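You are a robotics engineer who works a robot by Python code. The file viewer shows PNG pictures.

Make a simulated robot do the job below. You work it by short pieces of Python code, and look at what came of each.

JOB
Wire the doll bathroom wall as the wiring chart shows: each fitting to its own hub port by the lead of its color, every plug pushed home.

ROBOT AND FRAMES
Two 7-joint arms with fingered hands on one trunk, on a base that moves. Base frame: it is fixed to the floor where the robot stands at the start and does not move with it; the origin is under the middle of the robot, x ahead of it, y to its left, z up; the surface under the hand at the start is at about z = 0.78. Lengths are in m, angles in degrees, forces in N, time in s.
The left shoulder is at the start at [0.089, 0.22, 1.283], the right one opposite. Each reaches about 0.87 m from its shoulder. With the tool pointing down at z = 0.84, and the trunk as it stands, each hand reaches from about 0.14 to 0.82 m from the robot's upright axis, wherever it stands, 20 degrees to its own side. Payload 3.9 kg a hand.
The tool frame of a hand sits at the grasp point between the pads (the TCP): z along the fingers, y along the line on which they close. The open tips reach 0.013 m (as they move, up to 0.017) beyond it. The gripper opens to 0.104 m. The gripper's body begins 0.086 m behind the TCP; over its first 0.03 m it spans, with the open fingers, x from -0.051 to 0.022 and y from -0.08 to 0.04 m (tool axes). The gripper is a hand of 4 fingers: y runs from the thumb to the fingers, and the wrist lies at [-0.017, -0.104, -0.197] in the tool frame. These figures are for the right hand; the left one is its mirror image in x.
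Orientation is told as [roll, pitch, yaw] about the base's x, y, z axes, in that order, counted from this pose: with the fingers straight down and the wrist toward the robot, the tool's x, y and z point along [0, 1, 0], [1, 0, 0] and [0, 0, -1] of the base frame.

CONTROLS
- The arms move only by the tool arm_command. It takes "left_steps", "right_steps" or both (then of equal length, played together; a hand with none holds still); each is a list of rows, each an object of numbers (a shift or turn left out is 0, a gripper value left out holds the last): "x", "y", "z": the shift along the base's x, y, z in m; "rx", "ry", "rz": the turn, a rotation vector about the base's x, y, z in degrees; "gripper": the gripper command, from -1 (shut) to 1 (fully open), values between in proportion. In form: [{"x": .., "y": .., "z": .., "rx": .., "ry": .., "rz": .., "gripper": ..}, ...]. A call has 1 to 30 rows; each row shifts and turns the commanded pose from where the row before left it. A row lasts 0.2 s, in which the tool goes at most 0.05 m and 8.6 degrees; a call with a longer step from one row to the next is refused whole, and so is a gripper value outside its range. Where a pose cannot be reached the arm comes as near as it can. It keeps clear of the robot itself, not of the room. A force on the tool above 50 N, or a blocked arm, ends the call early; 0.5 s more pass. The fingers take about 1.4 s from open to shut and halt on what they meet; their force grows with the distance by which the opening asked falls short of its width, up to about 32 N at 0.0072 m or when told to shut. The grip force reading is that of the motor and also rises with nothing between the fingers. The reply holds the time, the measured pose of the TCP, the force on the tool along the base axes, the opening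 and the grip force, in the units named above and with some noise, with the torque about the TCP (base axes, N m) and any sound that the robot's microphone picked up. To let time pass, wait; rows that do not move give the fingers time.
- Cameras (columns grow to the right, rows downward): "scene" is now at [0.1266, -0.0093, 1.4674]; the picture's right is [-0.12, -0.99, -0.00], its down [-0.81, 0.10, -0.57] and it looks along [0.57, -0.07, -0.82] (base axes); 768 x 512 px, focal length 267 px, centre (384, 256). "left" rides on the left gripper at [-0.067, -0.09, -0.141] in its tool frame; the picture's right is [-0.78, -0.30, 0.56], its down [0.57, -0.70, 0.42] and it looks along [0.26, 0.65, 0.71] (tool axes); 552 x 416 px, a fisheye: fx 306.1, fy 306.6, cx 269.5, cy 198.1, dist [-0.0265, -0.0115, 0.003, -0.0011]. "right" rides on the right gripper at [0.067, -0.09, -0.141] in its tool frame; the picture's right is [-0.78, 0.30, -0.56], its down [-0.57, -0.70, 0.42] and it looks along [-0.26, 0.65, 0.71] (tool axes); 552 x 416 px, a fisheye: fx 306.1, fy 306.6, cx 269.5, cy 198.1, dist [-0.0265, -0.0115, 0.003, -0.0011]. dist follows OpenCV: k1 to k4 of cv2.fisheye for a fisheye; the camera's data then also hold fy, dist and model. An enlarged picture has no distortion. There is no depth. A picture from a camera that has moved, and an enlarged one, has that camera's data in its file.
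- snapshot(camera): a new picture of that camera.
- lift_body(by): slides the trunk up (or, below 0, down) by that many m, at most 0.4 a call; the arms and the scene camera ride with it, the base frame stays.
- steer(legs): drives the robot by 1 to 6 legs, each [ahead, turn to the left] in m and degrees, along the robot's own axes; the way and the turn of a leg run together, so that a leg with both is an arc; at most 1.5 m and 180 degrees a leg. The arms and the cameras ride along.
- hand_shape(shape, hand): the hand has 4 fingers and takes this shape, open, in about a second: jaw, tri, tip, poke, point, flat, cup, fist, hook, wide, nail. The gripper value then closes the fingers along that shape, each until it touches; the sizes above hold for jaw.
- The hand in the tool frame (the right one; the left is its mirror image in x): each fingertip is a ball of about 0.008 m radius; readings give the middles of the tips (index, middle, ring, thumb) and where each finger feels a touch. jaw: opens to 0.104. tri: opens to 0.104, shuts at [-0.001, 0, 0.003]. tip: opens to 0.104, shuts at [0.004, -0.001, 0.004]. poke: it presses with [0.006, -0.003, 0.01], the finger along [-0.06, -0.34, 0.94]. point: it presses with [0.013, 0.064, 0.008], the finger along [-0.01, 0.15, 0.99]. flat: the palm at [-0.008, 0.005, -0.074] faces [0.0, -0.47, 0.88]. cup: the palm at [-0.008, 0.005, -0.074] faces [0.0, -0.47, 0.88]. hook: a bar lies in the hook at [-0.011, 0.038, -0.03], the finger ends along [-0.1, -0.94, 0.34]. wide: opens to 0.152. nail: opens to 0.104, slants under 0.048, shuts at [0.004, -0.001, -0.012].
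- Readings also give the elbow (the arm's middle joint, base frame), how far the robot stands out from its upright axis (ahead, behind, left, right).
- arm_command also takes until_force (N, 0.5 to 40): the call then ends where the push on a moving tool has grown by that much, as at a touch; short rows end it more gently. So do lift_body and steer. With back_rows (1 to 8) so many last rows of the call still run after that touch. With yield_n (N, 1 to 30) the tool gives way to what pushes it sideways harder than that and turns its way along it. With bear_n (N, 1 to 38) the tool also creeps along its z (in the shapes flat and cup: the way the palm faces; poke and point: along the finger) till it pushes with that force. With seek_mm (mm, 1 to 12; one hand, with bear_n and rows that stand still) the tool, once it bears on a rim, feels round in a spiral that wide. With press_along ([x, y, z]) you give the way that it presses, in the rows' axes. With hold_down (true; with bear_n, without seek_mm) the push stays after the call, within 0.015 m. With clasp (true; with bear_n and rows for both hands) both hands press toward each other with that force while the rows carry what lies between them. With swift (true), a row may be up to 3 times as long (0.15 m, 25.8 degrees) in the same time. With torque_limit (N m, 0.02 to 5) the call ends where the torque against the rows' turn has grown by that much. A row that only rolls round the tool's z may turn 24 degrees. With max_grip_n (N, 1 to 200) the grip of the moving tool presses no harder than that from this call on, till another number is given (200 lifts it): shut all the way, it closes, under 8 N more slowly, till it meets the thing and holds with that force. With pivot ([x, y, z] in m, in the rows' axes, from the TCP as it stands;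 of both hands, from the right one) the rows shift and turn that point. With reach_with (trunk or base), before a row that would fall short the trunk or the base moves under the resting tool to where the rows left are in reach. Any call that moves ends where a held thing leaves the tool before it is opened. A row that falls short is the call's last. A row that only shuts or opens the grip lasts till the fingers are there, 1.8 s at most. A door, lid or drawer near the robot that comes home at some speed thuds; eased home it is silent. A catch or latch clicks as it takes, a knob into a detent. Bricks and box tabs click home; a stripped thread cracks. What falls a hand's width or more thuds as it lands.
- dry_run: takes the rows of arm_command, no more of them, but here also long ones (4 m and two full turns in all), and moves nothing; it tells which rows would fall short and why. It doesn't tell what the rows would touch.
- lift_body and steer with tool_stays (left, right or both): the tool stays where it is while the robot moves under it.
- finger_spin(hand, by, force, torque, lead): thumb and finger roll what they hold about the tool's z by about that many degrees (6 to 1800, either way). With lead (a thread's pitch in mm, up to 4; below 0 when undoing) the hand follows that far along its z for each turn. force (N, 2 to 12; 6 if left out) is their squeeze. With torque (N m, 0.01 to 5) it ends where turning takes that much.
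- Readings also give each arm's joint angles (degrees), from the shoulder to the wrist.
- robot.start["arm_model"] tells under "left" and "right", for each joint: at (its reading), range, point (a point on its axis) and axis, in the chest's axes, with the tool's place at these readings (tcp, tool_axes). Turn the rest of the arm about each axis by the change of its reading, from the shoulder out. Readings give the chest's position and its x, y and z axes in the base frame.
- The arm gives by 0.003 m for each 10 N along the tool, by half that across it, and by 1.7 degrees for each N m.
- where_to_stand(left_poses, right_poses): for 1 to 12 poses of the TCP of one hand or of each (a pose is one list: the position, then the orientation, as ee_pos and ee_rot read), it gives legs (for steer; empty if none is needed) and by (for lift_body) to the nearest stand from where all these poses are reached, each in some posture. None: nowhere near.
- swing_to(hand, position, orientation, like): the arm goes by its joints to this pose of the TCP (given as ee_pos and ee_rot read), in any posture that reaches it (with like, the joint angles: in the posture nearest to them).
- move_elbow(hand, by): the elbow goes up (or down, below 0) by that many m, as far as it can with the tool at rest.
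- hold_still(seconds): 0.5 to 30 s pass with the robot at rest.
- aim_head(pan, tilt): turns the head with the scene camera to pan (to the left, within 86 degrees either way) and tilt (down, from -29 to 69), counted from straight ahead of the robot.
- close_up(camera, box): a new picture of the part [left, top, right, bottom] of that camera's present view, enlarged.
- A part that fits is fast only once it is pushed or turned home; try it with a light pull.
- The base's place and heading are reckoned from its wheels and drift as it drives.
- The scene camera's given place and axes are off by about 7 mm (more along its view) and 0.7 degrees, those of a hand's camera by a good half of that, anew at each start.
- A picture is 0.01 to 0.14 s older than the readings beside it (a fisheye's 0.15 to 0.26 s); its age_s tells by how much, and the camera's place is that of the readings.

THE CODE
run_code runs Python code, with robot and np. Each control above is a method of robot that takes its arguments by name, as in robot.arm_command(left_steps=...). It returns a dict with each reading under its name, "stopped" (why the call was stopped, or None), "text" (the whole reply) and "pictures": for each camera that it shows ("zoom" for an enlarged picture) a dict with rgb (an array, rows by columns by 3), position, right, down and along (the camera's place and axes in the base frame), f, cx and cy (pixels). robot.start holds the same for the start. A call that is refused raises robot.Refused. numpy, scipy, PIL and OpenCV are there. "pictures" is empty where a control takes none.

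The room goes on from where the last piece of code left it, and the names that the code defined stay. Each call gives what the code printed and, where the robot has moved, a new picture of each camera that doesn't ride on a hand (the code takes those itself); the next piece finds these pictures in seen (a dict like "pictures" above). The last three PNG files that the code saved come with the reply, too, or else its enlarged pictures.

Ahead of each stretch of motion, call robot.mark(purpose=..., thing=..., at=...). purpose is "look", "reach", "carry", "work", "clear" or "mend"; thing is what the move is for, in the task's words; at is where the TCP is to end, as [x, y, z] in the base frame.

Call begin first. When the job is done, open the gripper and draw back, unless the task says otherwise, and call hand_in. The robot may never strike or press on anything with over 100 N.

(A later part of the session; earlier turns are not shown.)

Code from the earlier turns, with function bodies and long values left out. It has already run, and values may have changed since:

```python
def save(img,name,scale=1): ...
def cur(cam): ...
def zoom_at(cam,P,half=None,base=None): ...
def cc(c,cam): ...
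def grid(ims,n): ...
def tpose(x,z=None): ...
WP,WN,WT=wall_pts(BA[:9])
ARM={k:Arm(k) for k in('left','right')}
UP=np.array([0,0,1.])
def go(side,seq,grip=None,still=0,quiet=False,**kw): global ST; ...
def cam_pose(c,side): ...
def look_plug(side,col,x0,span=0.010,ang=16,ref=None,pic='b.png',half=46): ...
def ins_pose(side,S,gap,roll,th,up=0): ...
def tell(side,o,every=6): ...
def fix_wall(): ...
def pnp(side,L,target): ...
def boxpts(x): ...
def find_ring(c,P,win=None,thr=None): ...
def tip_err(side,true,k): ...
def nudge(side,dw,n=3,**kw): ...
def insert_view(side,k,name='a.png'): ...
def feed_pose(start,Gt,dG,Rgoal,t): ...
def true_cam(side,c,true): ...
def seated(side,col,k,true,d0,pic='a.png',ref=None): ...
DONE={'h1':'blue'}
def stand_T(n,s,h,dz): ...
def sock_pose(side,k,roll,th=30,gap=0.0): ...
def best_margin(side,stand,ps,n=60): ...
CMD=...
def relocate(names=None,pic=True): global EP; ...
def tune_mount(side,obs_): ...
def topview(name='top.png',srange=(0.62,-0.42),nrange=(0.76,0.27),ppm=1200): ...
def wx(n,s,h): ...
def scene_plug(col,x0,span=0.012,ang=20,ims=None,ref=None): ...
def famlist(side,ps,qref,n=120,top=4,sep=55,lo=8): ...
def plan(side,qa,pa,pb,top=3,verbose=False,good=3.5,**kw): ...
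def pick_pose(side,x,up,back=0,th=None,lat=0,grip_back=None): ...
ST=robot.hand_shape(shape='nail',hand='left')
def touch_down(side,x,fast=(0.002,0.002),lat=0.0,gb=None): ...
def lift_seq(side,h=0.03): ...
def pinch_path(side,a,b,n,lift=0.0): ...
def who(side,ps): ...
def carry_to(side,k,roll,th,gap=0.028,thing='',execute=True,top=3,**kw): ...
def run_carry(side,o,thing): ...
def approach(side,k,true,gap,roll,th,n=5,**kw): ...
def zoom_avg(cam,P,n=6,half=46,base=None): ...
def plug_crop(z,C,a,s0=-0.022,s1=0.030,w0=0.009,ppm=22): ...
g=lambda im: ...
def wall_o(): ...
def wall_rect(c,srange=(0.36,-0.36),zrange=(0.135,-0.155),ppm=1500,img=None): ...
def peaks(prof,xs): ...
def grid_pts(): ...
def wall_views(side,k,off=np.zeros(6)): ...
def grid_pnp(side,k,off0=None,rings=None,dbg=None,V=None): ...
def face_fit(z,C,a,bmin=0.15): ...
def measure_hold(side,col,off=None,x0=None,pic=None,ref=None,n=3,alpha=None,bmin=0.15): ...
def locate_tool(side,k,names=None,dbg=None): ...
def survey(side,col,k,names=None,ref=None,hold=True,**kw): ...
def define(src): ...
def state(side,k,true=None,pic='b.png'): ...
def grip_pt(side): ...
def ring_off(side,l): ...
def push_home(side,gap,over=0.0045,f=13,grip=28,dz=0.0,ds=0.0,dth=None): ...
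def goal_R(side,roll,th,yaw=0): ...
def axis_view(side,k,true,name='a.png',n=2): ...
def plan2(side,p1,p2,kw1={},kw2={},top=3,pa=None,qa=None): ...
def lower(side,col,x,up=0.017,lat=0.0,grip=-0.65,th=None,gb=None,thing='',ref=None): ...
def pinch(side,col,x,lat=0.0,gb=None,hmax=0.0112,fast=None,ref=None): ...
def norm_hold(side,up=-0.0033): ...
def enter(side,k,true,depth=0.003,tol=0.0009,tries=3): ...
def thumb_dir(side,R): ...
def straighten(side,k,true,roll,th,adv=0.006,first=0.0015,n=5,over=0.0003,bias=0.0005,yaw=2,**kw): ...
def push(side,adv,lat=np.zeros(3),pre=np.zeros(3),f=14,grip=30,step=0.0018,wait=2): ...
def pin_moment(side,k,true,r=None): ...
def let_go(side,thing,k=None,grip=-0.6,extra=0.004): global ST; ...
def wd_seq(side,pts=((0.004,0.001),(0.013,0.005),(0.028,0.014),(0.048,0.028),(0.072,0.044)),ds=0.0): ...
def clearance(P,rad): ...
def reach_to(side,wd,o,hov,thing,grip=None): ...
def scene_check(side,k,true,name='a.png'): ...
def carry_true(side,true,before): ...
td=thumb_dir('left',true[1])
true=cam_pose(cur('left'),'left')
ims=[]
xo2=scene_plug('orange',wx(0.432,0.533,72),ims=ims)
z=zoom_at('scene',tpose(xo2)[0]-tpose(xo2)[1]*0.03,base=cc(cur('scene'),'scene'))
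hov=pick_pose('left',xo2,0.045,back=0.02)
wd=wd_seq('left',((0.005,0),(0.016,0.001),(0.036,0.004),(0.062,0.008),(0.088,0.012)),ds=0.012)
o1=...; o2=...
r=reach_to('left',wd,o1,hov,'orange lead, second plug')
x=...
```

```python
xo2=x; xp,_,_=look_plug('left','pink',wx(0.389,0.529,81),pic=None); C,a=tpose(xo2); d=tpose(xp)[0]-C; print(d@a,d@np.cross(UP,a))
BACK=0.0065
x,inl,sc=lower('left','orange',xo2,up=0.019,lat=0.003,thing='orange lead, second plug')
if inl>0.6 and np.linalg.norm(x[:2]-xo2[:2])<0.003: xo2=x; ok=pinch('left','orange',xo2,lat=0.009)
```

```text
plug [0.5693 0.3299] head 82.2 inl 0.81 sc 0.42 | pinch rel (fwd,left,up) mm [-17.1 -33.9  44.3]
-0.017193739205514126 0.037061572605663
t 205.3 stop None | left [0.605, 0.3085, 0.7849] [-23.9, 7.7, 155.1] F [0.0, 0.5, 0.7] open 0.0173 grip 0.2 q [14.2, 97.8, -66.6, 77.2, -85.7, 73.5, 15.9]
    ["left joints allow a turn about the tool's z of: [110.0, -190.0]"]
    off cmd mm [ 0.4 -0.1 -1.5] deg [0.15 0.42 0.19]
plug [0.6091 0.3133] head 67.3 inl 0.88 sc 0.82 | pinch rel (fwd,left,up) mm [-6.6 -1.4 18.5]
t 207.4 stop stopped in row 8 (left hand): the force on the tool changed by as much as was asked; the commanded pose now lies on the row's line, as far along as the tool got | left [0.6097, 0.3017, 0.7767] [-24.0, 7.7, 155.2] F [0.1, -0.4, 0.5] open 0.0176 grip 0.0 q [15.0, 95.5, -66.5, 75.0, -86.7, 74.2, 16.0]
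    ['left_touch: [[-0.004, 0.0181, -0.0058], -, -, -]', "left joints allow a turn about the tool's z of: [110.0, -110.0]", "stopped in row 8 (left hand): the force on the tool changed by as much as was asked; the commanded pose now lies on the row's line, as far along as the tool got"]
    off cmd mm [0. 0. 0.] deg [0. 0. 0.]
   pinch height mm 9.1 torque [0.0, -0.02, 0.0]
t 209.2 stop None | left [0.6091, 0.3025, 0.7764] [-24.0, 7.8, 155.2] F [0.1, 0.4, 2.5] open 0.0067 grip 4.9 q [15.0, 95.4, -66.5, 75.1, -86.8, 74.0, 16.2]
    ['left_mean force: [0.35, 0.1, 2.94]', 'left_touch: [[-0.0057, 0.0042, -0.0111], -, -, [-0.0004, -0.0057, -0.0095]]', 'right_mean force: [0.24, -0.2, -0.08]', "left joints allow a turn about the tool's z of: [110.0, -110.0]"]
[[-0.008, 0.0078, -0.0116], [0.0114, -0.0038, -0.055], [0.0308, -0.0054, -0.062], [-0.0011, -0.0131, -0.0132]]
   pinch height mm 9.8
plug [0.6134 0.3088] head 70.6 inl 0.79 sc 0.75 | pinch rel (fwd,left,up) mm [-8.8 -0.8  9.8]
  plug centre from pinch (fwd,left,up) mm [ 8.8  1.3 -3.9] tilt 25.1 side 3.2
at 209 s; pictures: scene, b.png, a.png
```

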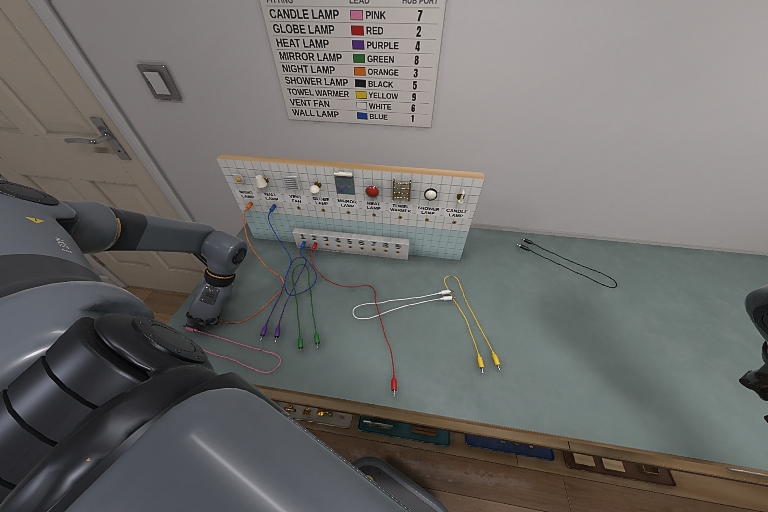

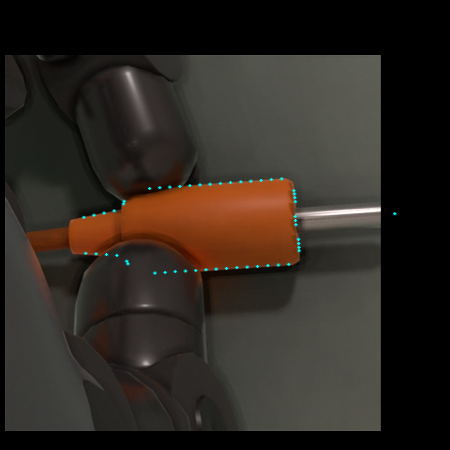

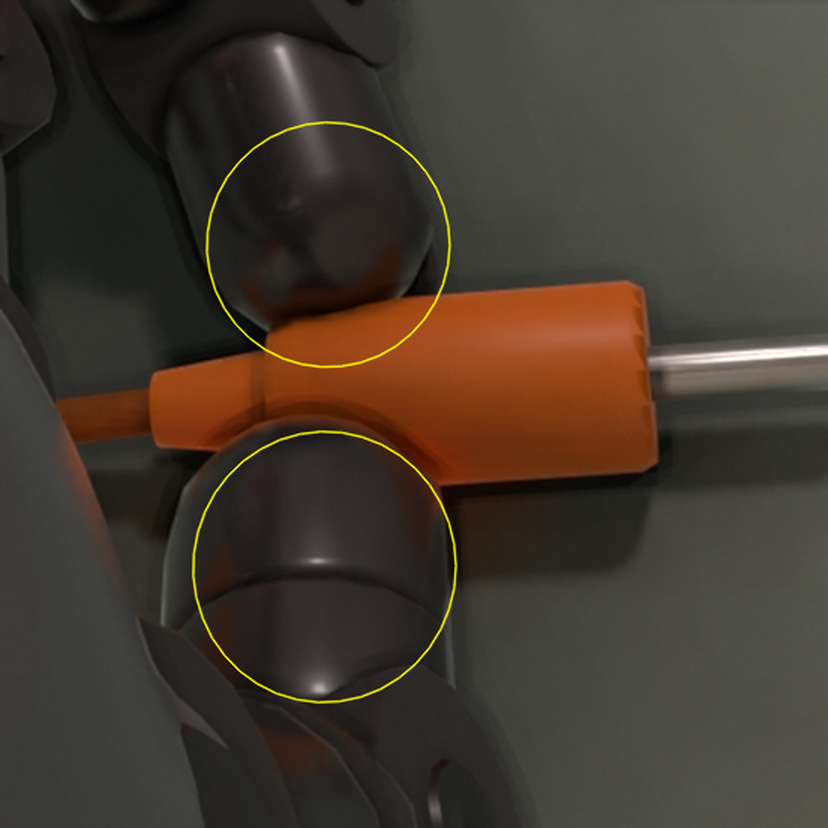

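```python
norm_hold('left'); BACK=0.006
def run_carry(side,o,thing,f=8):
    robot.mark(purpose='carry',thing=thing,at=[float(v) for v in o['all'][-1][0]])
    return go(side,o['all'],grip=-1,max_grip_n=f)
o=carry_to('left','h3',-20,26,thing='orange plug to hub port 3',zmin=0.90,nmax=0.56)
if o['ok'] and not ST['stopped']:
    true=survey('left','orange','h3'); save(cur('left')['rgb'],'a.png',1.5)
```

```text
('cost 1.2 mg 13 rows 15 simerr 0.000', [46, 63, -69, 78, -144, 100, -11], [44, 63, -66, 78, -146, 101, -12], 0.019)
     ('cost 1.2 mg 13 rows 15 simerr 0.000', [46, 63, -69, 78, -144, 100, -11], [44, 63, -66, 78, -146, 101, -12], 0.019)
     ('cost 7.9 mg 15 rows 43 simerr 0.000', [11, 16, -5, 76, -37, -100, 139], [12, 12, -1, 75, -42, -98, 137], 0.019)
every row is in reach
cost 1.18 margin 13 {'wall': 0.043, 'lamps': 0.043, 'hub': 0.05, 'room': 0.228, 'table': 0.019, 'plugs': 0.029}
     [0.436 0.52  0.824] head 67 elev 0 [ 15 101 -66  80 -85  75  16]
     [0.465 0.5   0.87 ] head 62 elev 0 [ 19 105 -63  85 -87  82  15]
     [0.487 0.477 0.905] head 56 elev 1 [ 23 107 -60  89 -90  86  13]
     [0.501 0.452 0.921] head 50 elev 0 [ 26 107 -58  93 -94  89  12]
     [0.511 0.427 0.927] head 43 elev -0 [ 28 106 -57  96 -97  91  10]
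     [0.52  0.404 0.929] head 37 elev -1 [  30  104  -56   99 -101   93    8]
     [0.53  0.381 0.927] head 30 elev -1 [  32  101  -56  101 -105   95    5]
     [0.545 0.358 0.92 ] head 23 elev -1 [  34   97  -56  101 -111   98    2]
     [0.567 0.334 0.903] head 16 elev -2 [  38   89  -58   99 -119  101   -1]
     [0.602 0.303 0.864] head 7 elev -2 [  41   78  -63   91 -130  102   -6]
     [0.65  0.262 0.815] head -3 elev -0 [  46   63  -69   78 -144  100  -11]
t 214.0 stop None | left [0.704, -0.0175, 0.802] [-30.9, -10.3, 84.5] F [0.0, 0.2, 0.0] open 0.0049 grip 4.2 q [46.9, 63.5, -70.7, 78.2, -143.0, 99.4, -10.3]
    ['left_touch: [[-0.0052, 0.0043, -0.0105], -, -, [-0.0016, -0.0069, -0.0097]]', "left joints allow a turn about the tool's z of: [80.0, -230.0]"]
    off cmd mm [ 0.6 -0.9 -0.6] deg [-0.11  0.05 -0.2 ]
  grid pts 238 inliers 1.00 median 0.08 rings res mm [ 0.03  0.01  0.03 -0.04 -0.07 -0.23] off [  2.8  -0.9   0.4  -1.1 -12.6   0.3]
  plug centre from pinch (fwd,left,up) mm [ 8.9 -0.3 -3.2] tilt 24.4 side 0.8
  fit [0.56] coarse 0.82 face alpha 3.4 (np.float64(0.9), np.float64(0.81)) res mm side -0.00 {4: [0.04, 0.06, 0.2, 0.16], 5: [-0.06]} prior [ 0.1  0.7 -0. ]
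  rings ['h3', 'h4', 'h5'] tip - socket (n,s,z) mm [-27.69  -1.87   0.01] axis yaw -2.4 elev 0.3 camera [ -37. -109.  127.]
at 214 s; pictures: scene, survey.png, a.png
```

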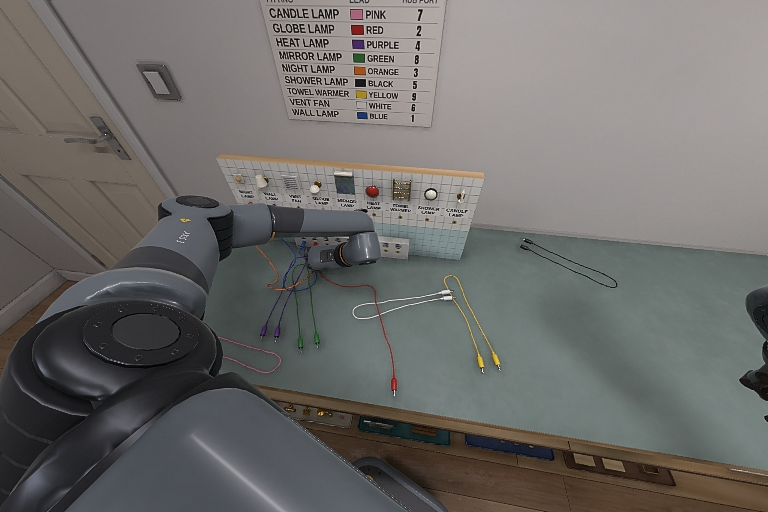

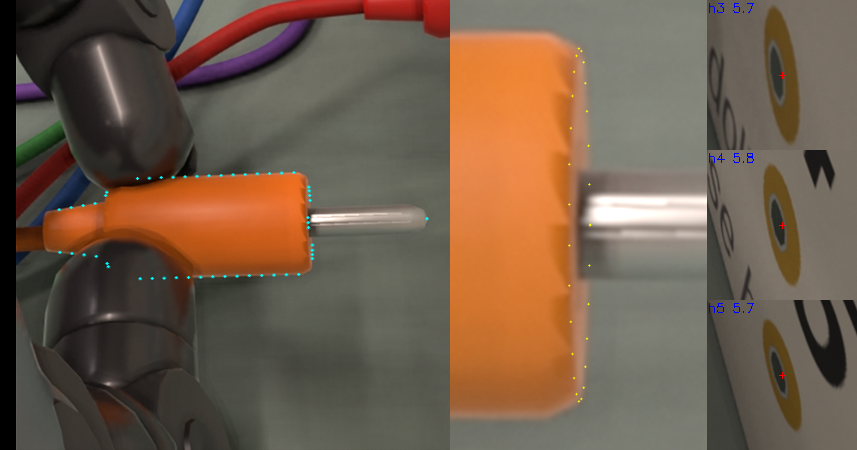

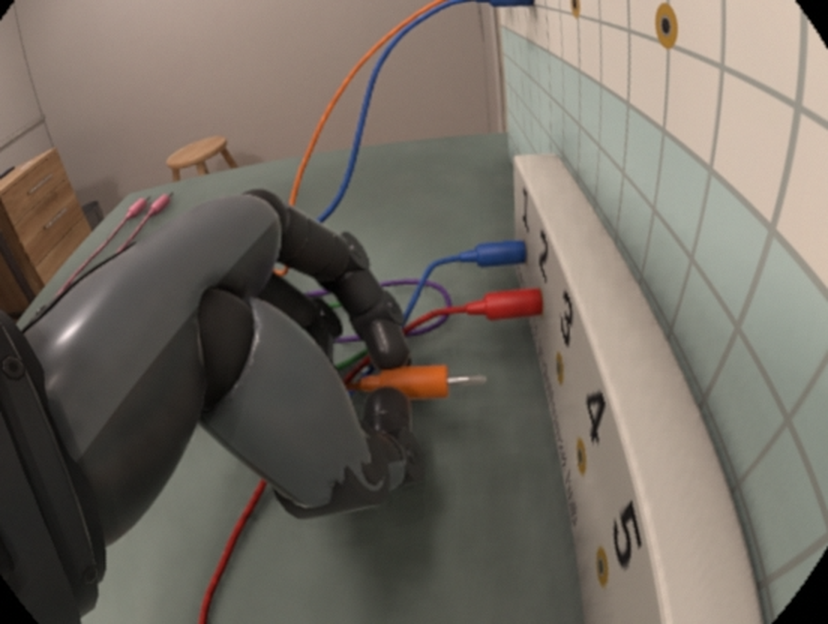

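```python
robot.mark(purpose='carry',thing='orange plug to hub port 3',at=[float(v) for v in ins_pose('left',WP['h3'],0.003,-20,26)[0]])
tg_=(true[0]+WT*0.0008,true[1])   # the arm drifts left when it goes forward
r=approach('left','h3',tg_,0.003,-20,26,n=6,until_force=2.5)
true=survey('left','orange','h3'); print(who('left',true)); z=insert_view('left','h3','b.png')
```

```text
t 215.7 stop None | left [0.7267, -0.0276, 0.8008] [-32.0, -10.0, 86.5] F [-1.0, 0.0, 0.0] open 0.0049 grip 2.8 q [49.8, 59.9, -72.6, 70.3, -142.3, 97.5, -11.2]
    ['left_touch: [[-0.0046, 0.004, -0.0101], -, -, [-0.0017, -0.0084, -0.0105]]', "left joints allow a turn about the tool's z of: [90.0, -230.0]"]
    off cmd mm [ 0.7 -1.1 -1.1] deg [-0.26  0.2  -0.29]
  grid pts 222 inliers 0.96 median 0.09 rings res mm [ 0.07 -0.06  0.03 -0.3 ] off [ 0.3 -0.3  0.1  0.3  0.4  1.1]
  plug centre from pinch (fwd,left,up) mm [ 8.9 -0.3 -3.2] tilt 24.4 side 0.8
  fit [0.56] coarse 0.81 face alpha 3.4 (np.float64(0.9), np.float64(0.82)) res mm side -0.00 {4: [0.04, 0.06, -0.02, 0.1], 5: [-0.05]} prior [ 0.1  0.6 -0.1]
  rings ['h4', 'h5'] tip - socket (n,s,z) mm [-3.94 -1.17 -0.92] axis yaw -1.0 elev 1.8 camera [ -14. -109.  126.]
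[(9, 1, 'plugs'), (17, 3, 'table'), (18, 9, 'wall')]
at 216 s; pictures: scene, survey.png, b.png
```

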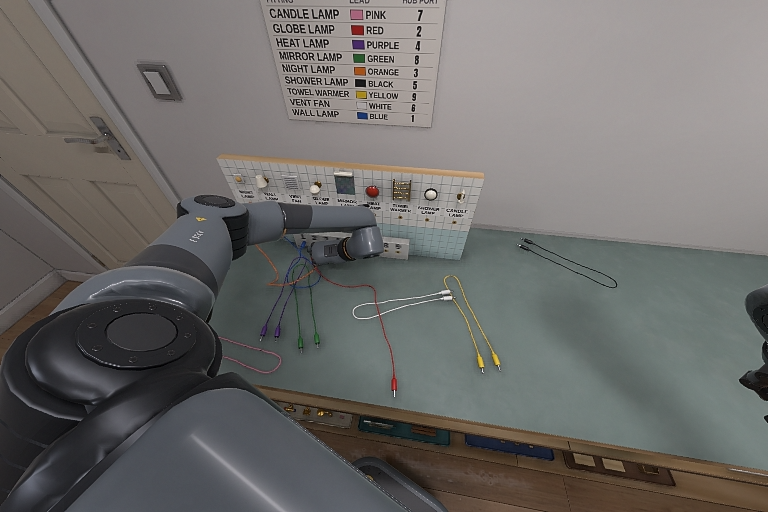

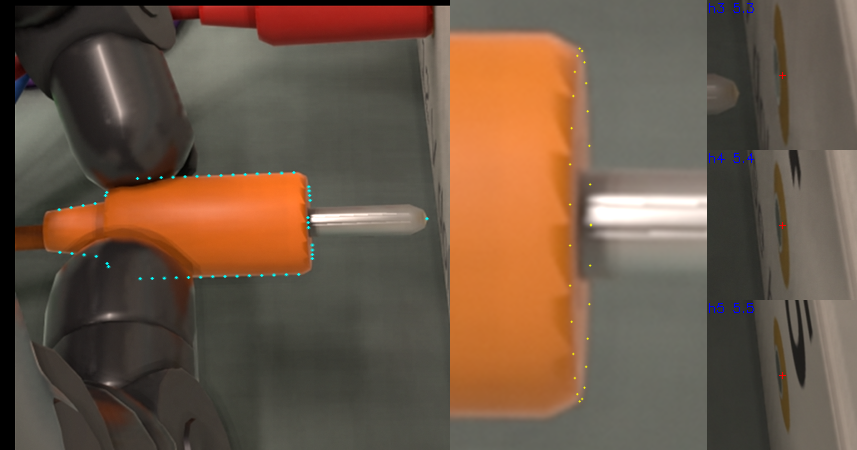

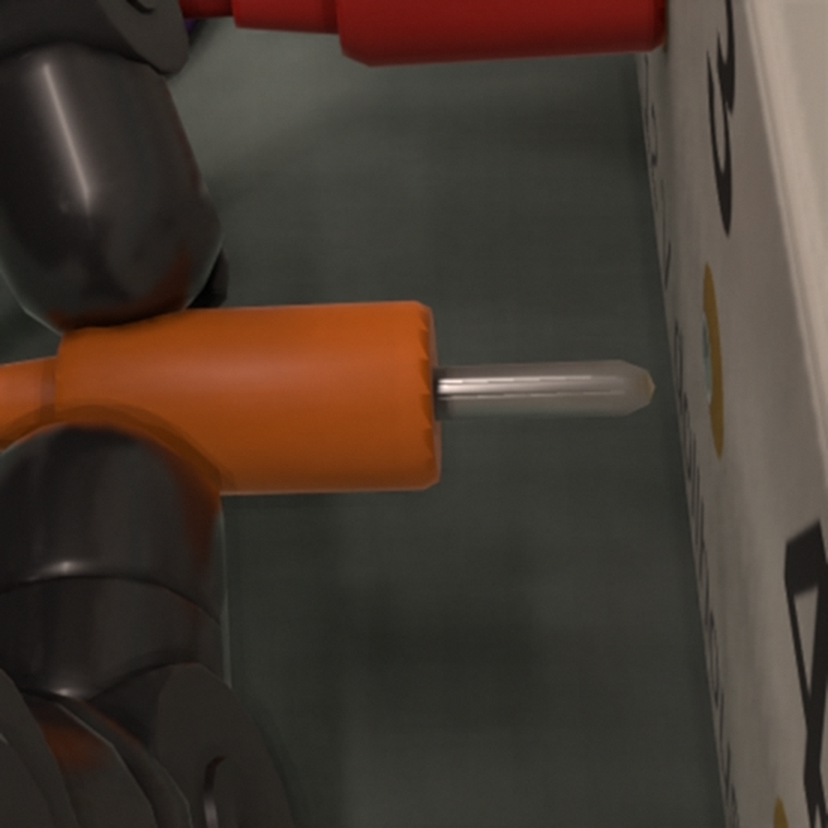

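```python
def feed(side,k,true,depth=0.0035,dz=0.0002):
    e=tip_err(side,true,k); p0,R_0=CMD[side]; lat=-WT*e[1]+UP*(dz-e[2]); a0=max(0.0005,-e[0]-0.0012); tot=depth-e[0]
    seq=[(p0+lat*0.7+WN*a0*0.4,R_0),(p0+lat+WN*a0*0.8,R_0),(p0+lat+WN*a0,R_0)]+[(p0+lat+WN*(a0+(tot-a0)*i/3),R_0) for i in(1,2,3)]
    return go(side,seq,until_force=2.2)
robot.mark(purpose='work',thing='push the orange plug into hub port 3',at=[float(v) for v in CMD['left'][0]+WN*0.018])
r=feed('left','h3',true); true=state('left','h3',pic=None); axis_view('left','h3',true)
```

```text
t 217.2 stop None | left [0.7321, -0.0279, 0.8023] [-32.0, -10.1, 86.6] F [-1.4, 0.0, -0.1] open 0.0049 grip 3.2 q [50.2, 59.4, -72.5, 68.5, -142.4, 96.9, -12.2]
    ['left_touch: [[-0.0048, 0.0034, -0.0099], -, -, [-0.0013, -0.0072, -0.0097]]', "left joints allow a turn about the tool's z of: [90.0, -230.0]"]
    off cmd mm [-1.2  0.5 -0.7] deg [-0.16  0.19 -0.19]
  grid pts 160 inliers 0.97 median 0.10 rings res mm [] off [-1.9 -1.2  0.3  0.2  0.5 -1.6]
  free-hold tip [1.51 0.15 0.28] grip point [-33.17   0.77  -0.83] F(n,s,z) [-1.3 -0.6 -0.1] [(6, 1, 'plugs'), (13, 9, 'wall'), (19, 3, 'table')]
  index, thumb [array([-33.1,  10. ,   4.8]), array([-33.8, -11.2,  -1.7])]
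at 217 s; pictures: scene, a.png
```

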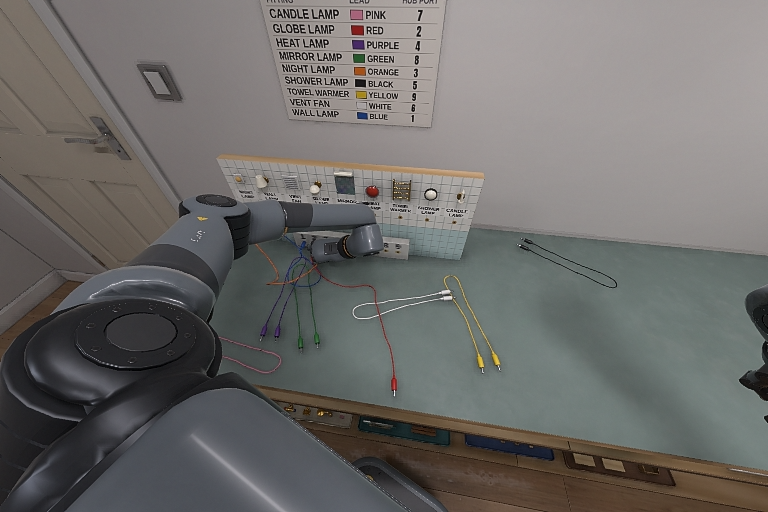

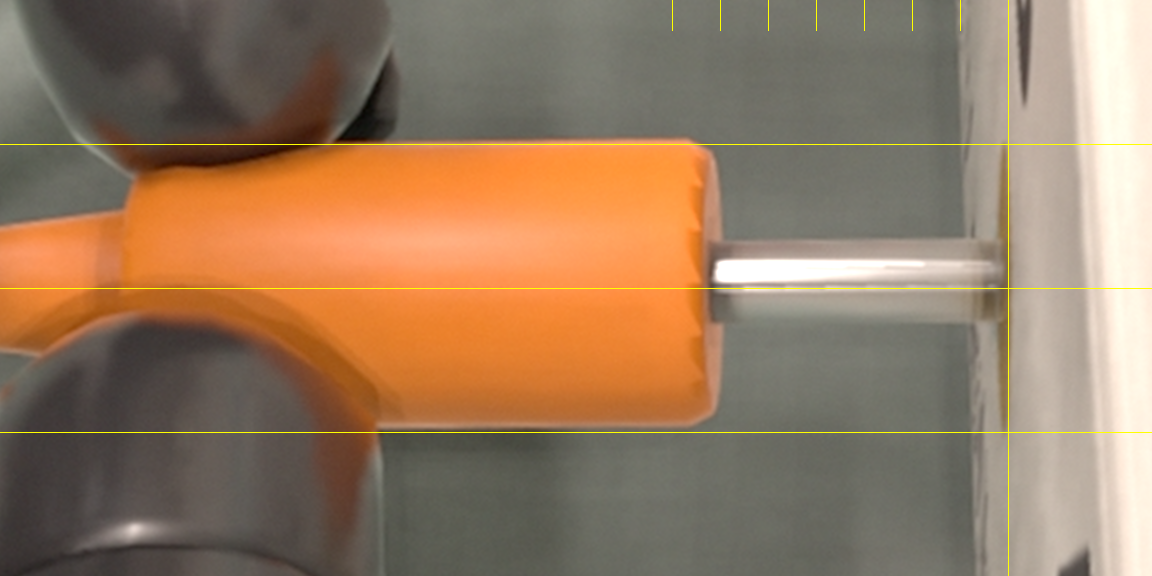

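```python
r=straighten('left','h3',true,-20,31,adv=0.0035,first=0.0012,n=4,over=0.0008,until_force=6.5)
td=thumb_dir('left',true[1])
if not r['stopped']: r=push('left',0.009,lat=td*0.0028+UP*0.0006,pre=td*0.0006,grip=21,f=9); print(r['left_fingertips'])
true=state('left','h3',pic=None); axis_view('left','h3',true); m=pin_moment('left','h3',true)
```

```text
t 218.3 stop None | left [0.7352, -0.0309, 0.8032] [-36.7, -8.5, 88.3] F [-3.4, 1.7, -0.3] open 0.0048 grip 8.6 q [49.9, 58.9, -72.7, 69.2, -144.6, 96.6, -7.0]
    ['left_touch: [[-0.0051, 0.0039, -0.0083], -, -, [-0.0011, -0.0073, -0.008]]', "left joints allow a turn about the tool's z of: [90.0, -250.0]"]
    off cmd mm [-1.5  0.3 -1.4] deg [0.06 0.29 0.1 ]
t 220.0 stop None | left [0.7391, -0.0338, 0.8029] [-36.7, -8.6, 88.4] F [-7.1, 5.8, -1.0] open 0.0028 grip 20.9 q [50.5, 57.6, -72.6, 66.7, -144.8, 96.3, -7.9]
    ['left_touch: [[-0.0062, 0.0045, -0.0084], -, -, [-0.0013, -0.0051, -0.0089]]', "left joints allow a turn about the tool's z of: [90.0, -250.0]"]
    off cmd mm [-4.6  4.  -1.2] deg [0.16 0.29 0.2 ]
  torque [-0.06, -0.02, 0.07]
[[-0.0089, 0.0079, -0.0111], [0.011, -0.0025, -0.0586], [0.03, -0.0042, -0.0645], [0.0026, -0.0096, -0.0141]]
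  grid pts 189 inliers 0.96 median 0.14 rings res mm [ 0.09 -0.24] off [-0.4  0.9  0.   0.2  0.1 -0.8]
  free-hold tip [11.06 -1.27  3.63] grip point [-23.41  -1.34  -0.4 ] F(n,s,z) [-8.8  2.5 -1. ] [(3, 1, 'plugs'), (9, 3, 'hub'), (12, 9, 'wall')]
  index, thumb [array([-23.1,   8.3,   5.5]), array([-27. , -11.2,  -1.6])]
  F [-8.8  2.5 -1. ] moment on pin (n,s,z) [-0.026  0.019  0.033] -> shift ds -1.3 dz 0.5 mm
at 220 s; pictures: scene, a.png
```

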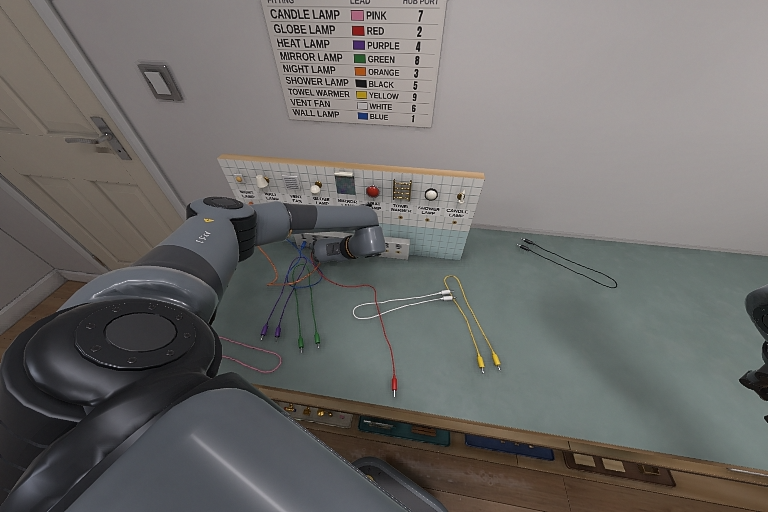

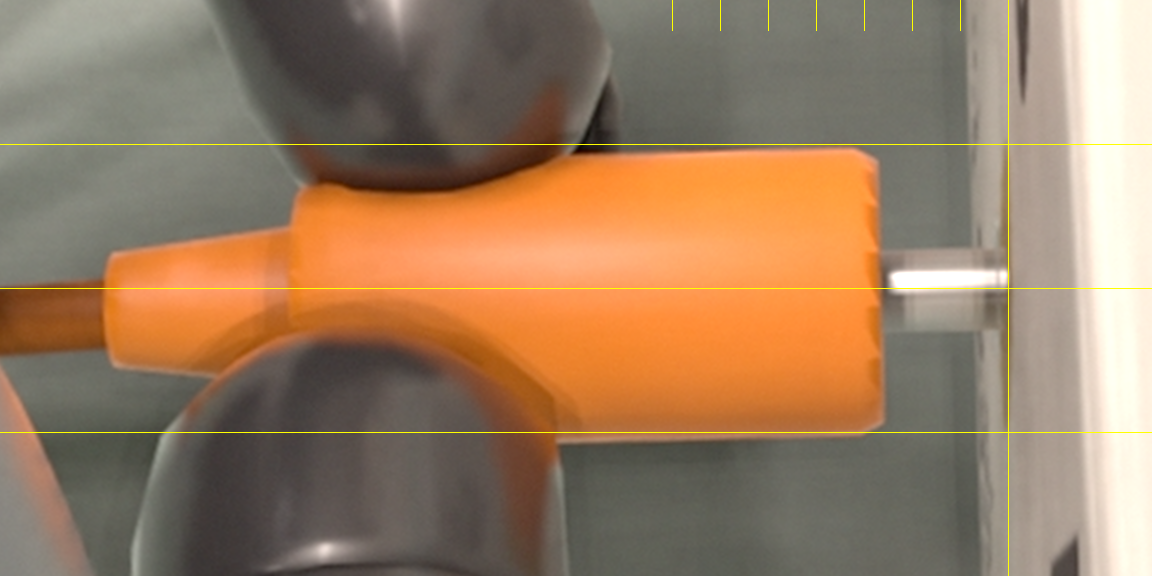

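```python
r=push('left',0.0095,lat=td*0.0015+UP*0.0008,grip=21,f=8,wait=0); print(r['left_fingertips'])
true=state('left','h3',pic=None); axis_view('left','h3',true); m=pin_moment('left','h3',true)
```

```text
t 221.3 stop None | left [0.7468, -0.0365, 0.8032] [-36.7, -8.7, 88.5] F [-11.7, 10.2, -1.6] open 0.0029 grip 21.1 q [51.0, 56.7, -72.6, 64.5, -144.9, 95.7, -9.0]
    ['left_touch: [[-0.0062, 0.0038, -0.0073], -, -, [0.0005, -0.0048, -0.009]]', "left joints allow a turn about the tool's z of: [90.0, -250.0]", 'heard: snap']
    off cmd mm [-5.   6.4 -1.1] deg [0.26 0.28 0.3 ]
  torque [-0.04, -0.1, 0.02]
[[-0.0082, 0.0093, -0.0116], [0.011, -0.0025, -0.0586], [0.03, -0.0042, -0.0645], [0.0026, -0.0096, -0.0141]]
  grid pts 150 inliers 1.00 median 0.08 rings res mm [] off [-2.  -0.1  0.1 -1.9  0.9 -0. ]
  free-hold tip [17.64 -1.34  4.43] grip point [-16.84  -1.43   0.43] F(n,s,z) [-14.8   4.6  -1.6] [(2, 3, 'hub'), (3, 1, 'plugs'), (5, 9, 'wall')]
  index, thumb [array([-17.9,   9.2,   6.5]), array([-20.4, -11.3,  -0.8])]
  F [-14.8   4.6  -1.6] moment on pin (n,s,z) [ 0.041 -0.005 -0.026] -> shift ds 1.1 dz -0.1 mm
at 221 s; pictures: scene, a.png
```

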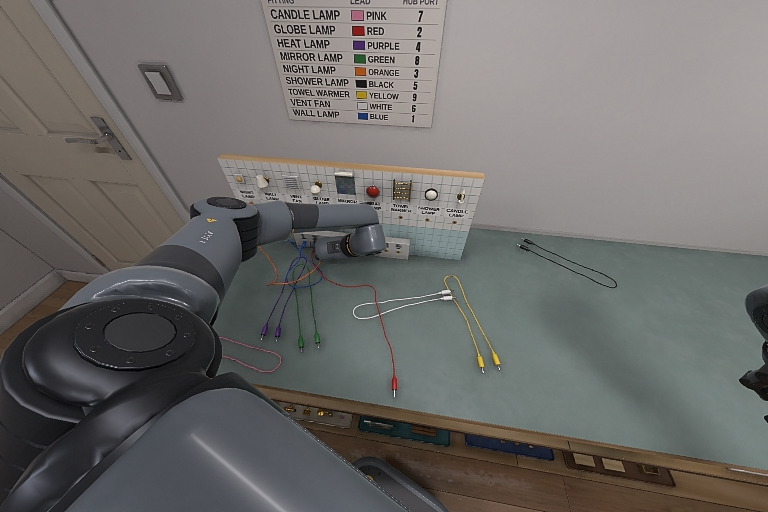

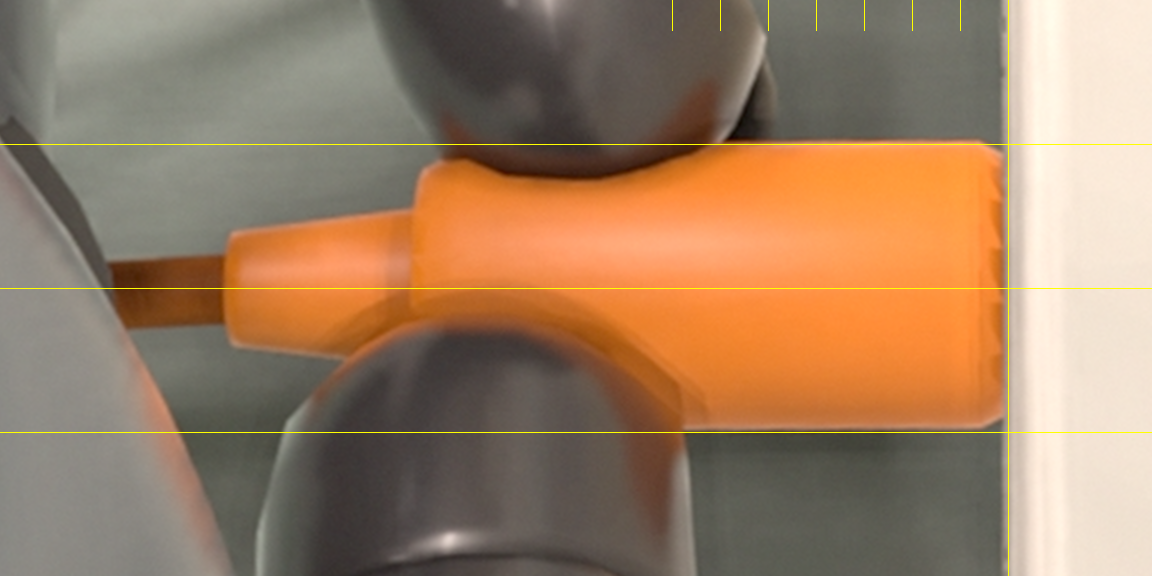

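```python
DONE['h3']='orange'; let_go('left','orange plug in hub port 3')
topview(srange=(0.58,0.0),nrange=(0.74,0.30),ppm=2000)
ims=[]; xp1=scene_plug('purple',wx(0.408,0.345,-175),ims=ims); xp2=scene_plug('purple',wx(0.410,0.307,-168),ims=ims); save(grid(ims,2),'a.png')
```

```text
t 222.6 stop None | left [0.7437, -0.036, 0.802] [-36.6, -8.4, 88.0] F [-0.2, -0.1, 0.0] open 0.0216 grip 0.1 q [50.5, 57.9, -72.7, 66.8, -144.8, 95.8, -8.0]
    ["left joints allow a turn about the tool's z of: [90.0, -250.0]"]
purple n,s [0.4084 0.3426] head -171.6 0.98 0.72
purple n,s [0.4098 0.3068] head -165.1 0.98 0.74
at 223 s; pictures: scene, b.png, top.png, a.png
```

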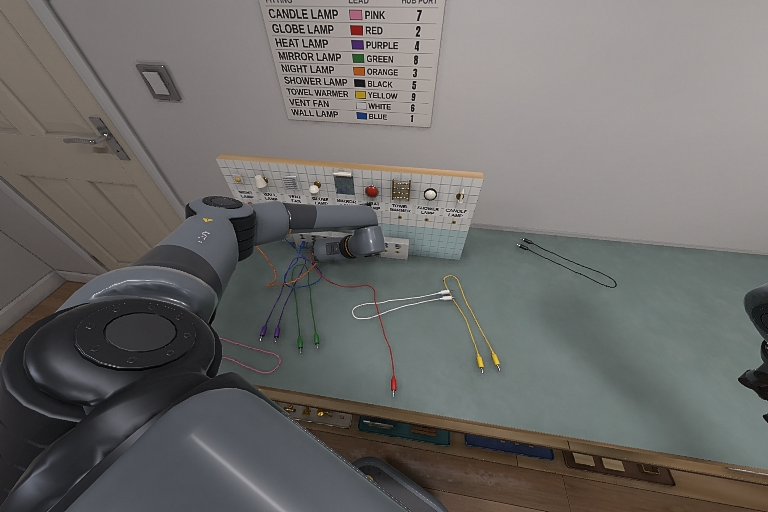

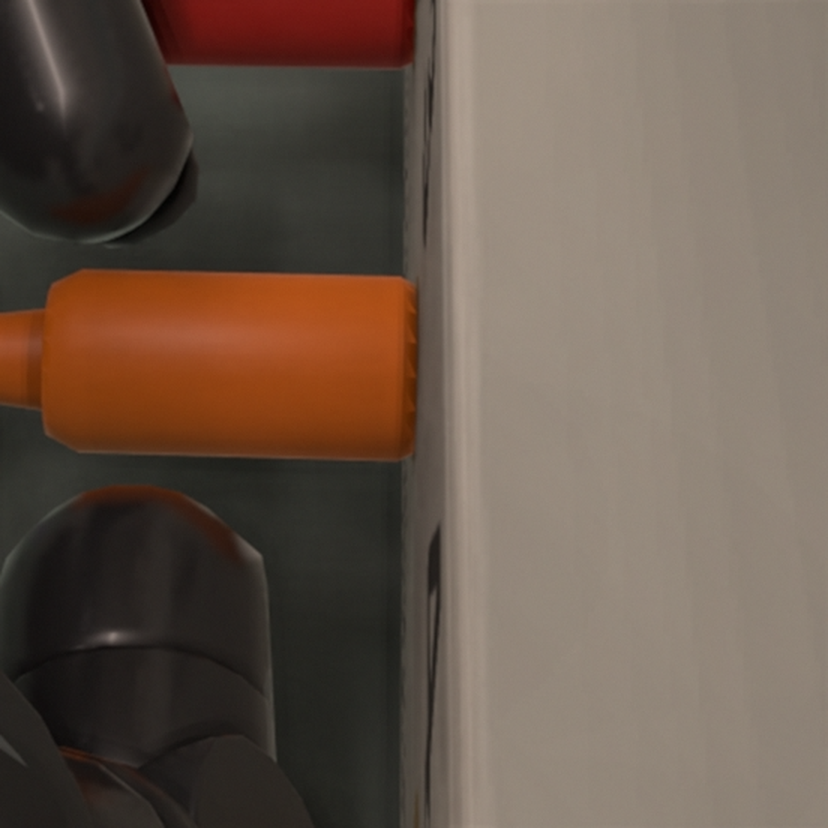

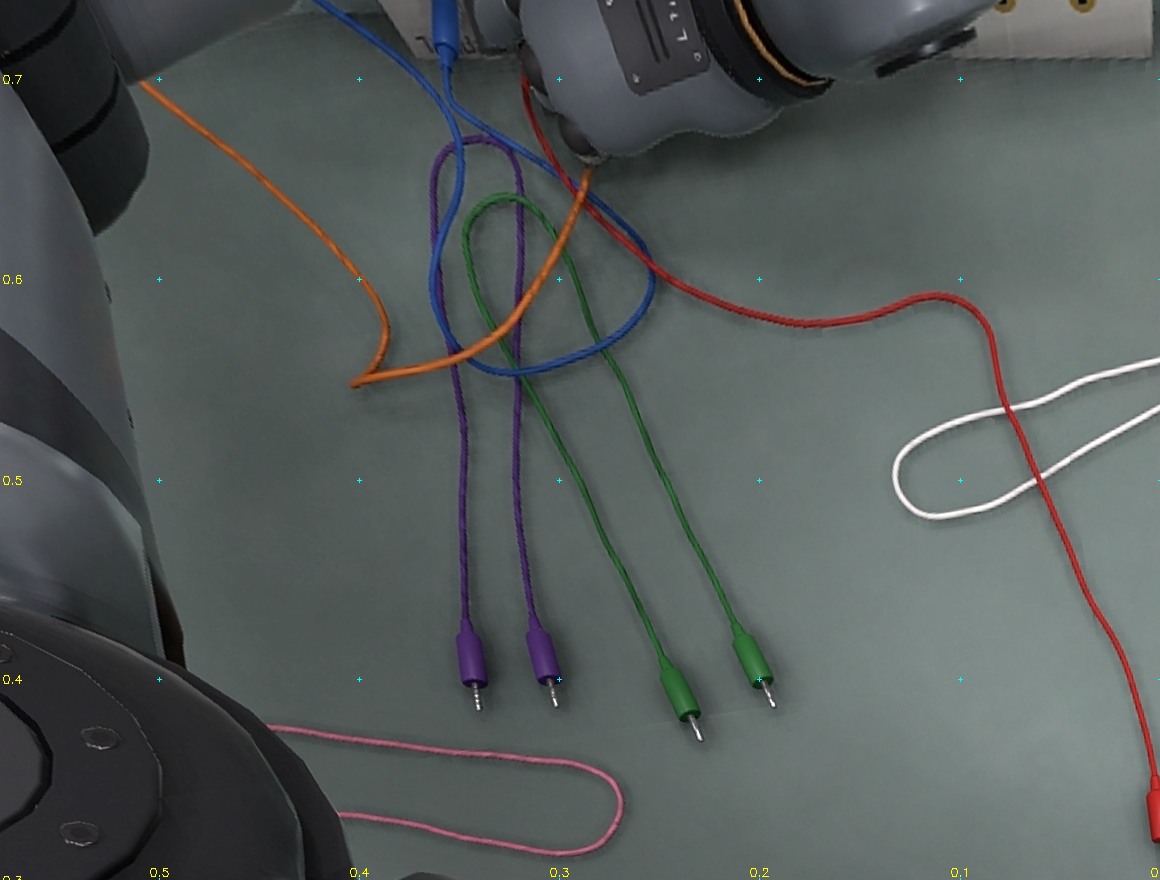

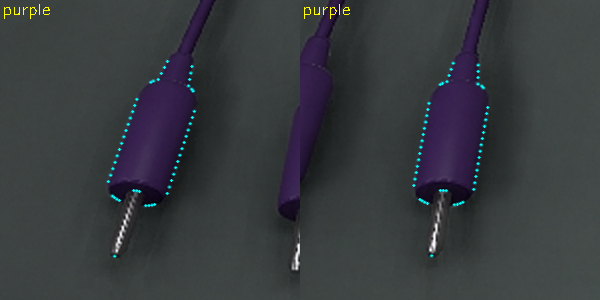

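```python
BACK=0.0075
hov=pick_pose('left',xp1,0.045,back=0.02); wd=wd_seq('left')
o1,o2=plan2('left',hov,sock_pose('left','h4',-20,26,0.045),kw1=dict(zmin=0.90,nmax=0.60),kw2=dict(zmin=0.89,nmax=0.58),pa=wd[-1])
tell('left',o1); tell('left',o2)
```

```text
reach ('cost 2.2 mg 10 rows 29 simerr 0.000', [10, 107, -77, 92, -5, 49, 79], [8, 107, -75, 92, -5, 49, 79], 0.034) 
     then ('cost 2.5 mg 13 rows 29 simerr 0.000', [59, 58, -87, 73, -132, 99, -2], [58, 58, -84, 73, -133, 99, -3], 0.019)
  reach ('cost 2.7 mg 10 rows 29 simerr 0.000', [-39, 94, -15, 85, -27, 54, 94], [-35, 100, -25, 87, -17, 51, 88], 0.034) 
     then ('cost 3.1 mg 9 rows 29 simerr 0.000', [52, 58, -75, 74, -140, 102, -6], [51, 58, -73, 74, -141, 103, -7], 0.019)
cost 2.25 margin 10 {'wall': 0.081, 'lamps': 0.058, 'hub': 0.078, 'room': 0.266, 'table': 0.034, 'plugs': 0.064}
     [0.62 0.26 0.86] head -1 elev 6 [  49   71  -73   92 -141  105    0]
     [0.601 0.291 0.886] head 16 elev 9 [  45   80  -65   95 -127  102   10]
     [0.579 0.315 0.908] head 34 elev 8 [  41   88  -60   96 -113   98   20]
     [0.552 0.331 0.92 ] head 52 elev 5 [ 37  94 -57  96 -99  94  30]
     [0.527 0.339 0.926] head 70 elev 1 [ 33 100 -56  94 -85  90  39]
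     [0.505 0.343 0.93 ] head 89 elev -4 [ 29 104 -57  93 -72  85  48]
     [0.487 0.344 0.93 ] head 108 elev -7 [ 26 108 -59  92 -58  80  56]
     [0.474 0.343 0.924] head 128 elev -9 [ 22 111 -63  92 -45  74  63]
     [0.463 0.343 0.907] head 148 elev -8 [ 19 112 -67  91 -31  67  69]
     [0.451 0.344 0.872] head 168 elev -5 [ 14 111 -72  92 -18  58  74]
     [0.436 0.347 0.825] head -172 elev -0 [ 10 107 -77  92  -5  49  79]
cost 2.52 margin 13 {'wall': 0.039, 'lamps': 0.032, 'hub': 0.048, 'room': 0.224, 'table': 0.019, 'plugs': 0.03}
     [0.436 0.347 0.825] head -172 elev -0 [  8 107 -75  92  -5  49  79]
     [0.463 0.325 0.866] head 170 elev -5 [ 14 107 -71  89 -17  59  76]
     [0.484 0.307 0.896] head 152 elev -10 [ 21 105 -67  87 -29  69  73]
     [0.498 0.293 0.908] head 134 elev -12 [ 27 101 -64  85 -41  76  68]
     [0.51  0.281 0.913] head 116 elev -13 [ 33  97 -62  85 -53  83  62]
     [0.522 0.271 0.914] head 97 elev -11 [ 38  92 -62  85 -65  89  55]
     [0.538 0.262 0.913] head 78 elev -8 [ 44  88 -64  86 -77  94  46]
     [0.557 0.254 0.908] head 59 elev -3 [ 49  83 -66  87 -89  99  36]
     [0.58  0.246 0.894] head 41 elev 1 [  53   78  -70   86 -102  102   24]
     [0.611 0.237 0.86 ] head 21 elev 2 [  57   69  -77   81 -116  102   11]
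     [0.65  0.226 0.816] head -0 elev 1 [  59   58  -87   73 -132   99   -2]
at 223 s; pictures: none, as the robot has not moved
```

```python
r=reach_to('left',wd,o1,hov,'purple lead, first plug')
if r: x,inl,sc=look_plug('left','purple',xp1,pic='b.png'); save(cur('left')['rgb'],'a.png',1.5)
```

```text
every row is in reach
t 230.4 stop None | left [0.5364, 0.143, 0.8096] [-23.8, 8.7, -84.1] F [0.7, 0.5, -0.5] open 0.0215 grip 0.0 q [6.7, 107.0, -73.4, 91.9, -6.3, 48.6, 79.8]
    ["left joints allow a turn about the tool's z of: [290.0, -80.0]"]
    off cmd mm [-0.7  0.4 -2.1] deg [ 0.47  0.11 -0.42]
plug [0.511  0.1497] head -171.4 inl 1.0 sc 0.64 | pinch rel (fwd,left,up) mm [-26.   -1.4  43.2]
at 230 s; pictures: scene, b.png, a.png
```

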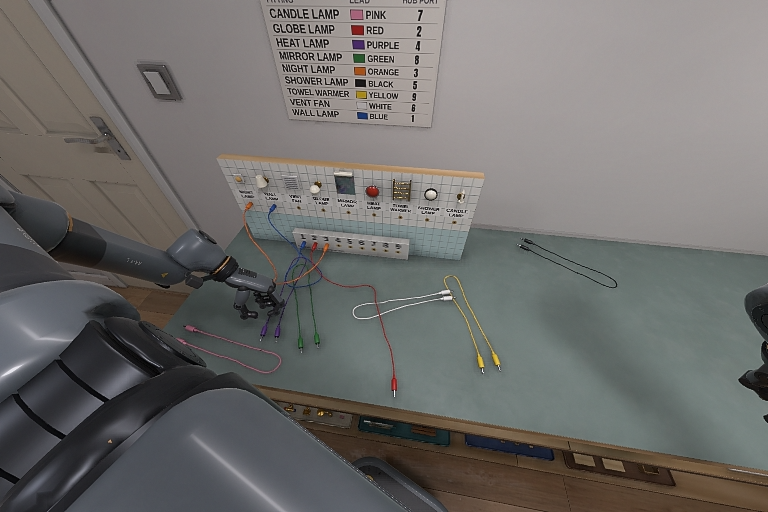

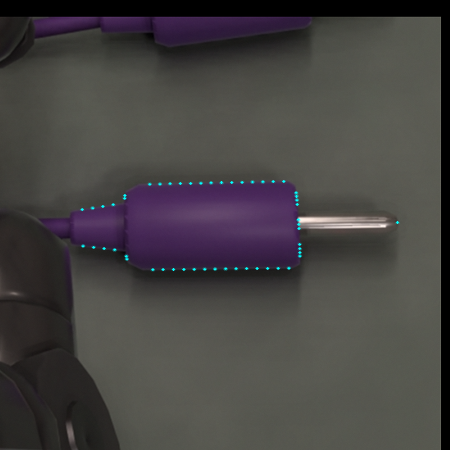

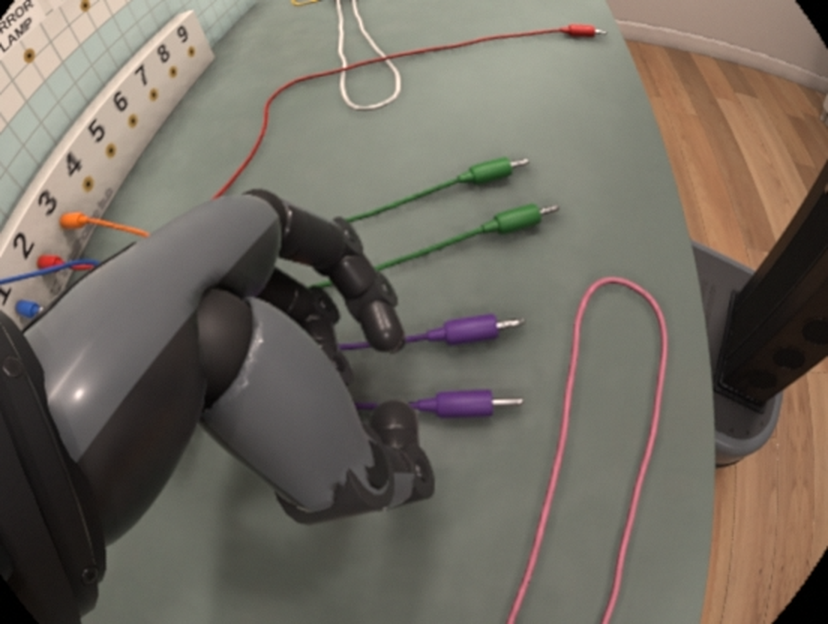

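```python
xp1=x; BACK=0.007
x,inl,sc=lower('left','purple',xp1,up=0.019,lat=0.003,thing='purple lead, first plug')
if inl>0.6 and np.linalg.norm(x[:2]-xp1[:2])<0.003: xp1=x; ok=pinch('left','purple',xp1,lat=0.009)
```

```text
t 231.8 stop None | left [0.5188, 0.1497, 0.7857] [-23.5, 8.0, -83.5] F [-0.4, 0.6, -0.1] open 0.0182 grip 0.1 q [4.3, 105.3, -74.6, 93.3, -2.7, 45.4, 74.6]
    ["left joints allow a turn about the tool's z of: [290.0, -190.0]"]
    off cmd mm [-0.3  0.7 -1.8] deg [ 0.33 -0.32 -0.32]
plug [0.5109 0.1482] head -171.7 inl 0.85 sc 0.59 | pinch rel (fwd,left,up) mm [-6.5 -2.6 20.3]
t 233.8 stop stopped in row 8 (left hand): the force on the tool changed by as much as was asked; the commanded pose now lies on the row's line, as far along as the tool got | left [0.5225, 0.1538, 0.7775] [-23.4, 8.0, -83.4] F [-0.1, -0.1, 0.8] open 0.0181 grip 0.0 q [4.1, 103.5, -74.8, 91.0, -2.7, 45.9, 73.9]
    ['left_touch: [[-0.0037, 0.0203, -0.0043], -, -, -]', "left joints allow a turn about the tool's z of: [290.0, -190.0]", "stopped in row 8 (left hand): the force on the tool changed by as much as was asked; the commanded pose now lies on the row's line, as far along as the tool got"]
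    off cmd mm [0. 0. 0.] deg [0. 0. 0.]
   pinch height mm 11.0 torque [-0.03, -0.01, -0.01]
t 235.4 stop None | left [0.5216, 0.155, 0.776] [-23.4, 8.0, -83.4] F [-1.5, 0.9, 3.5] open 0.0062 grip 5.0 q [4.2, 103.3, -74.8, 90.6, -2.9, 46.0, 74.0]
    ['left_mean force: [-0.37, 0.8, 2.36]', 'left_touch: [[-0.0041, 0.0033, -0.0106], -, -, [-0.0025, -0.0087, -0.0083]]', 'right_mean force: [-0.03, 0.19, -0.41]', "left joints allow a turn about the tool's z of: [290.0, -190.0]"]
[[-0.0072, 0.0079, -0.0122], [0.0109, -0.0029, -0.0538], [0.0298, -0.0071, -0.0624], [-0.0001, -0.0145, -0.0129]]
   pinch height mm 10.8
plug [0.5144 0.1578] head -172.2 inl 0.69 sc 0.58 | pinch rel (fwd,left,up) mm [-7.9 -0.4 10.8]
  plug centre from pinch (fwd,left,up) mm [ 7.9  0.2 -4.9] tilt 24.6 side -0.8
at 235 s; pictures: scene, b.png, a.png
```

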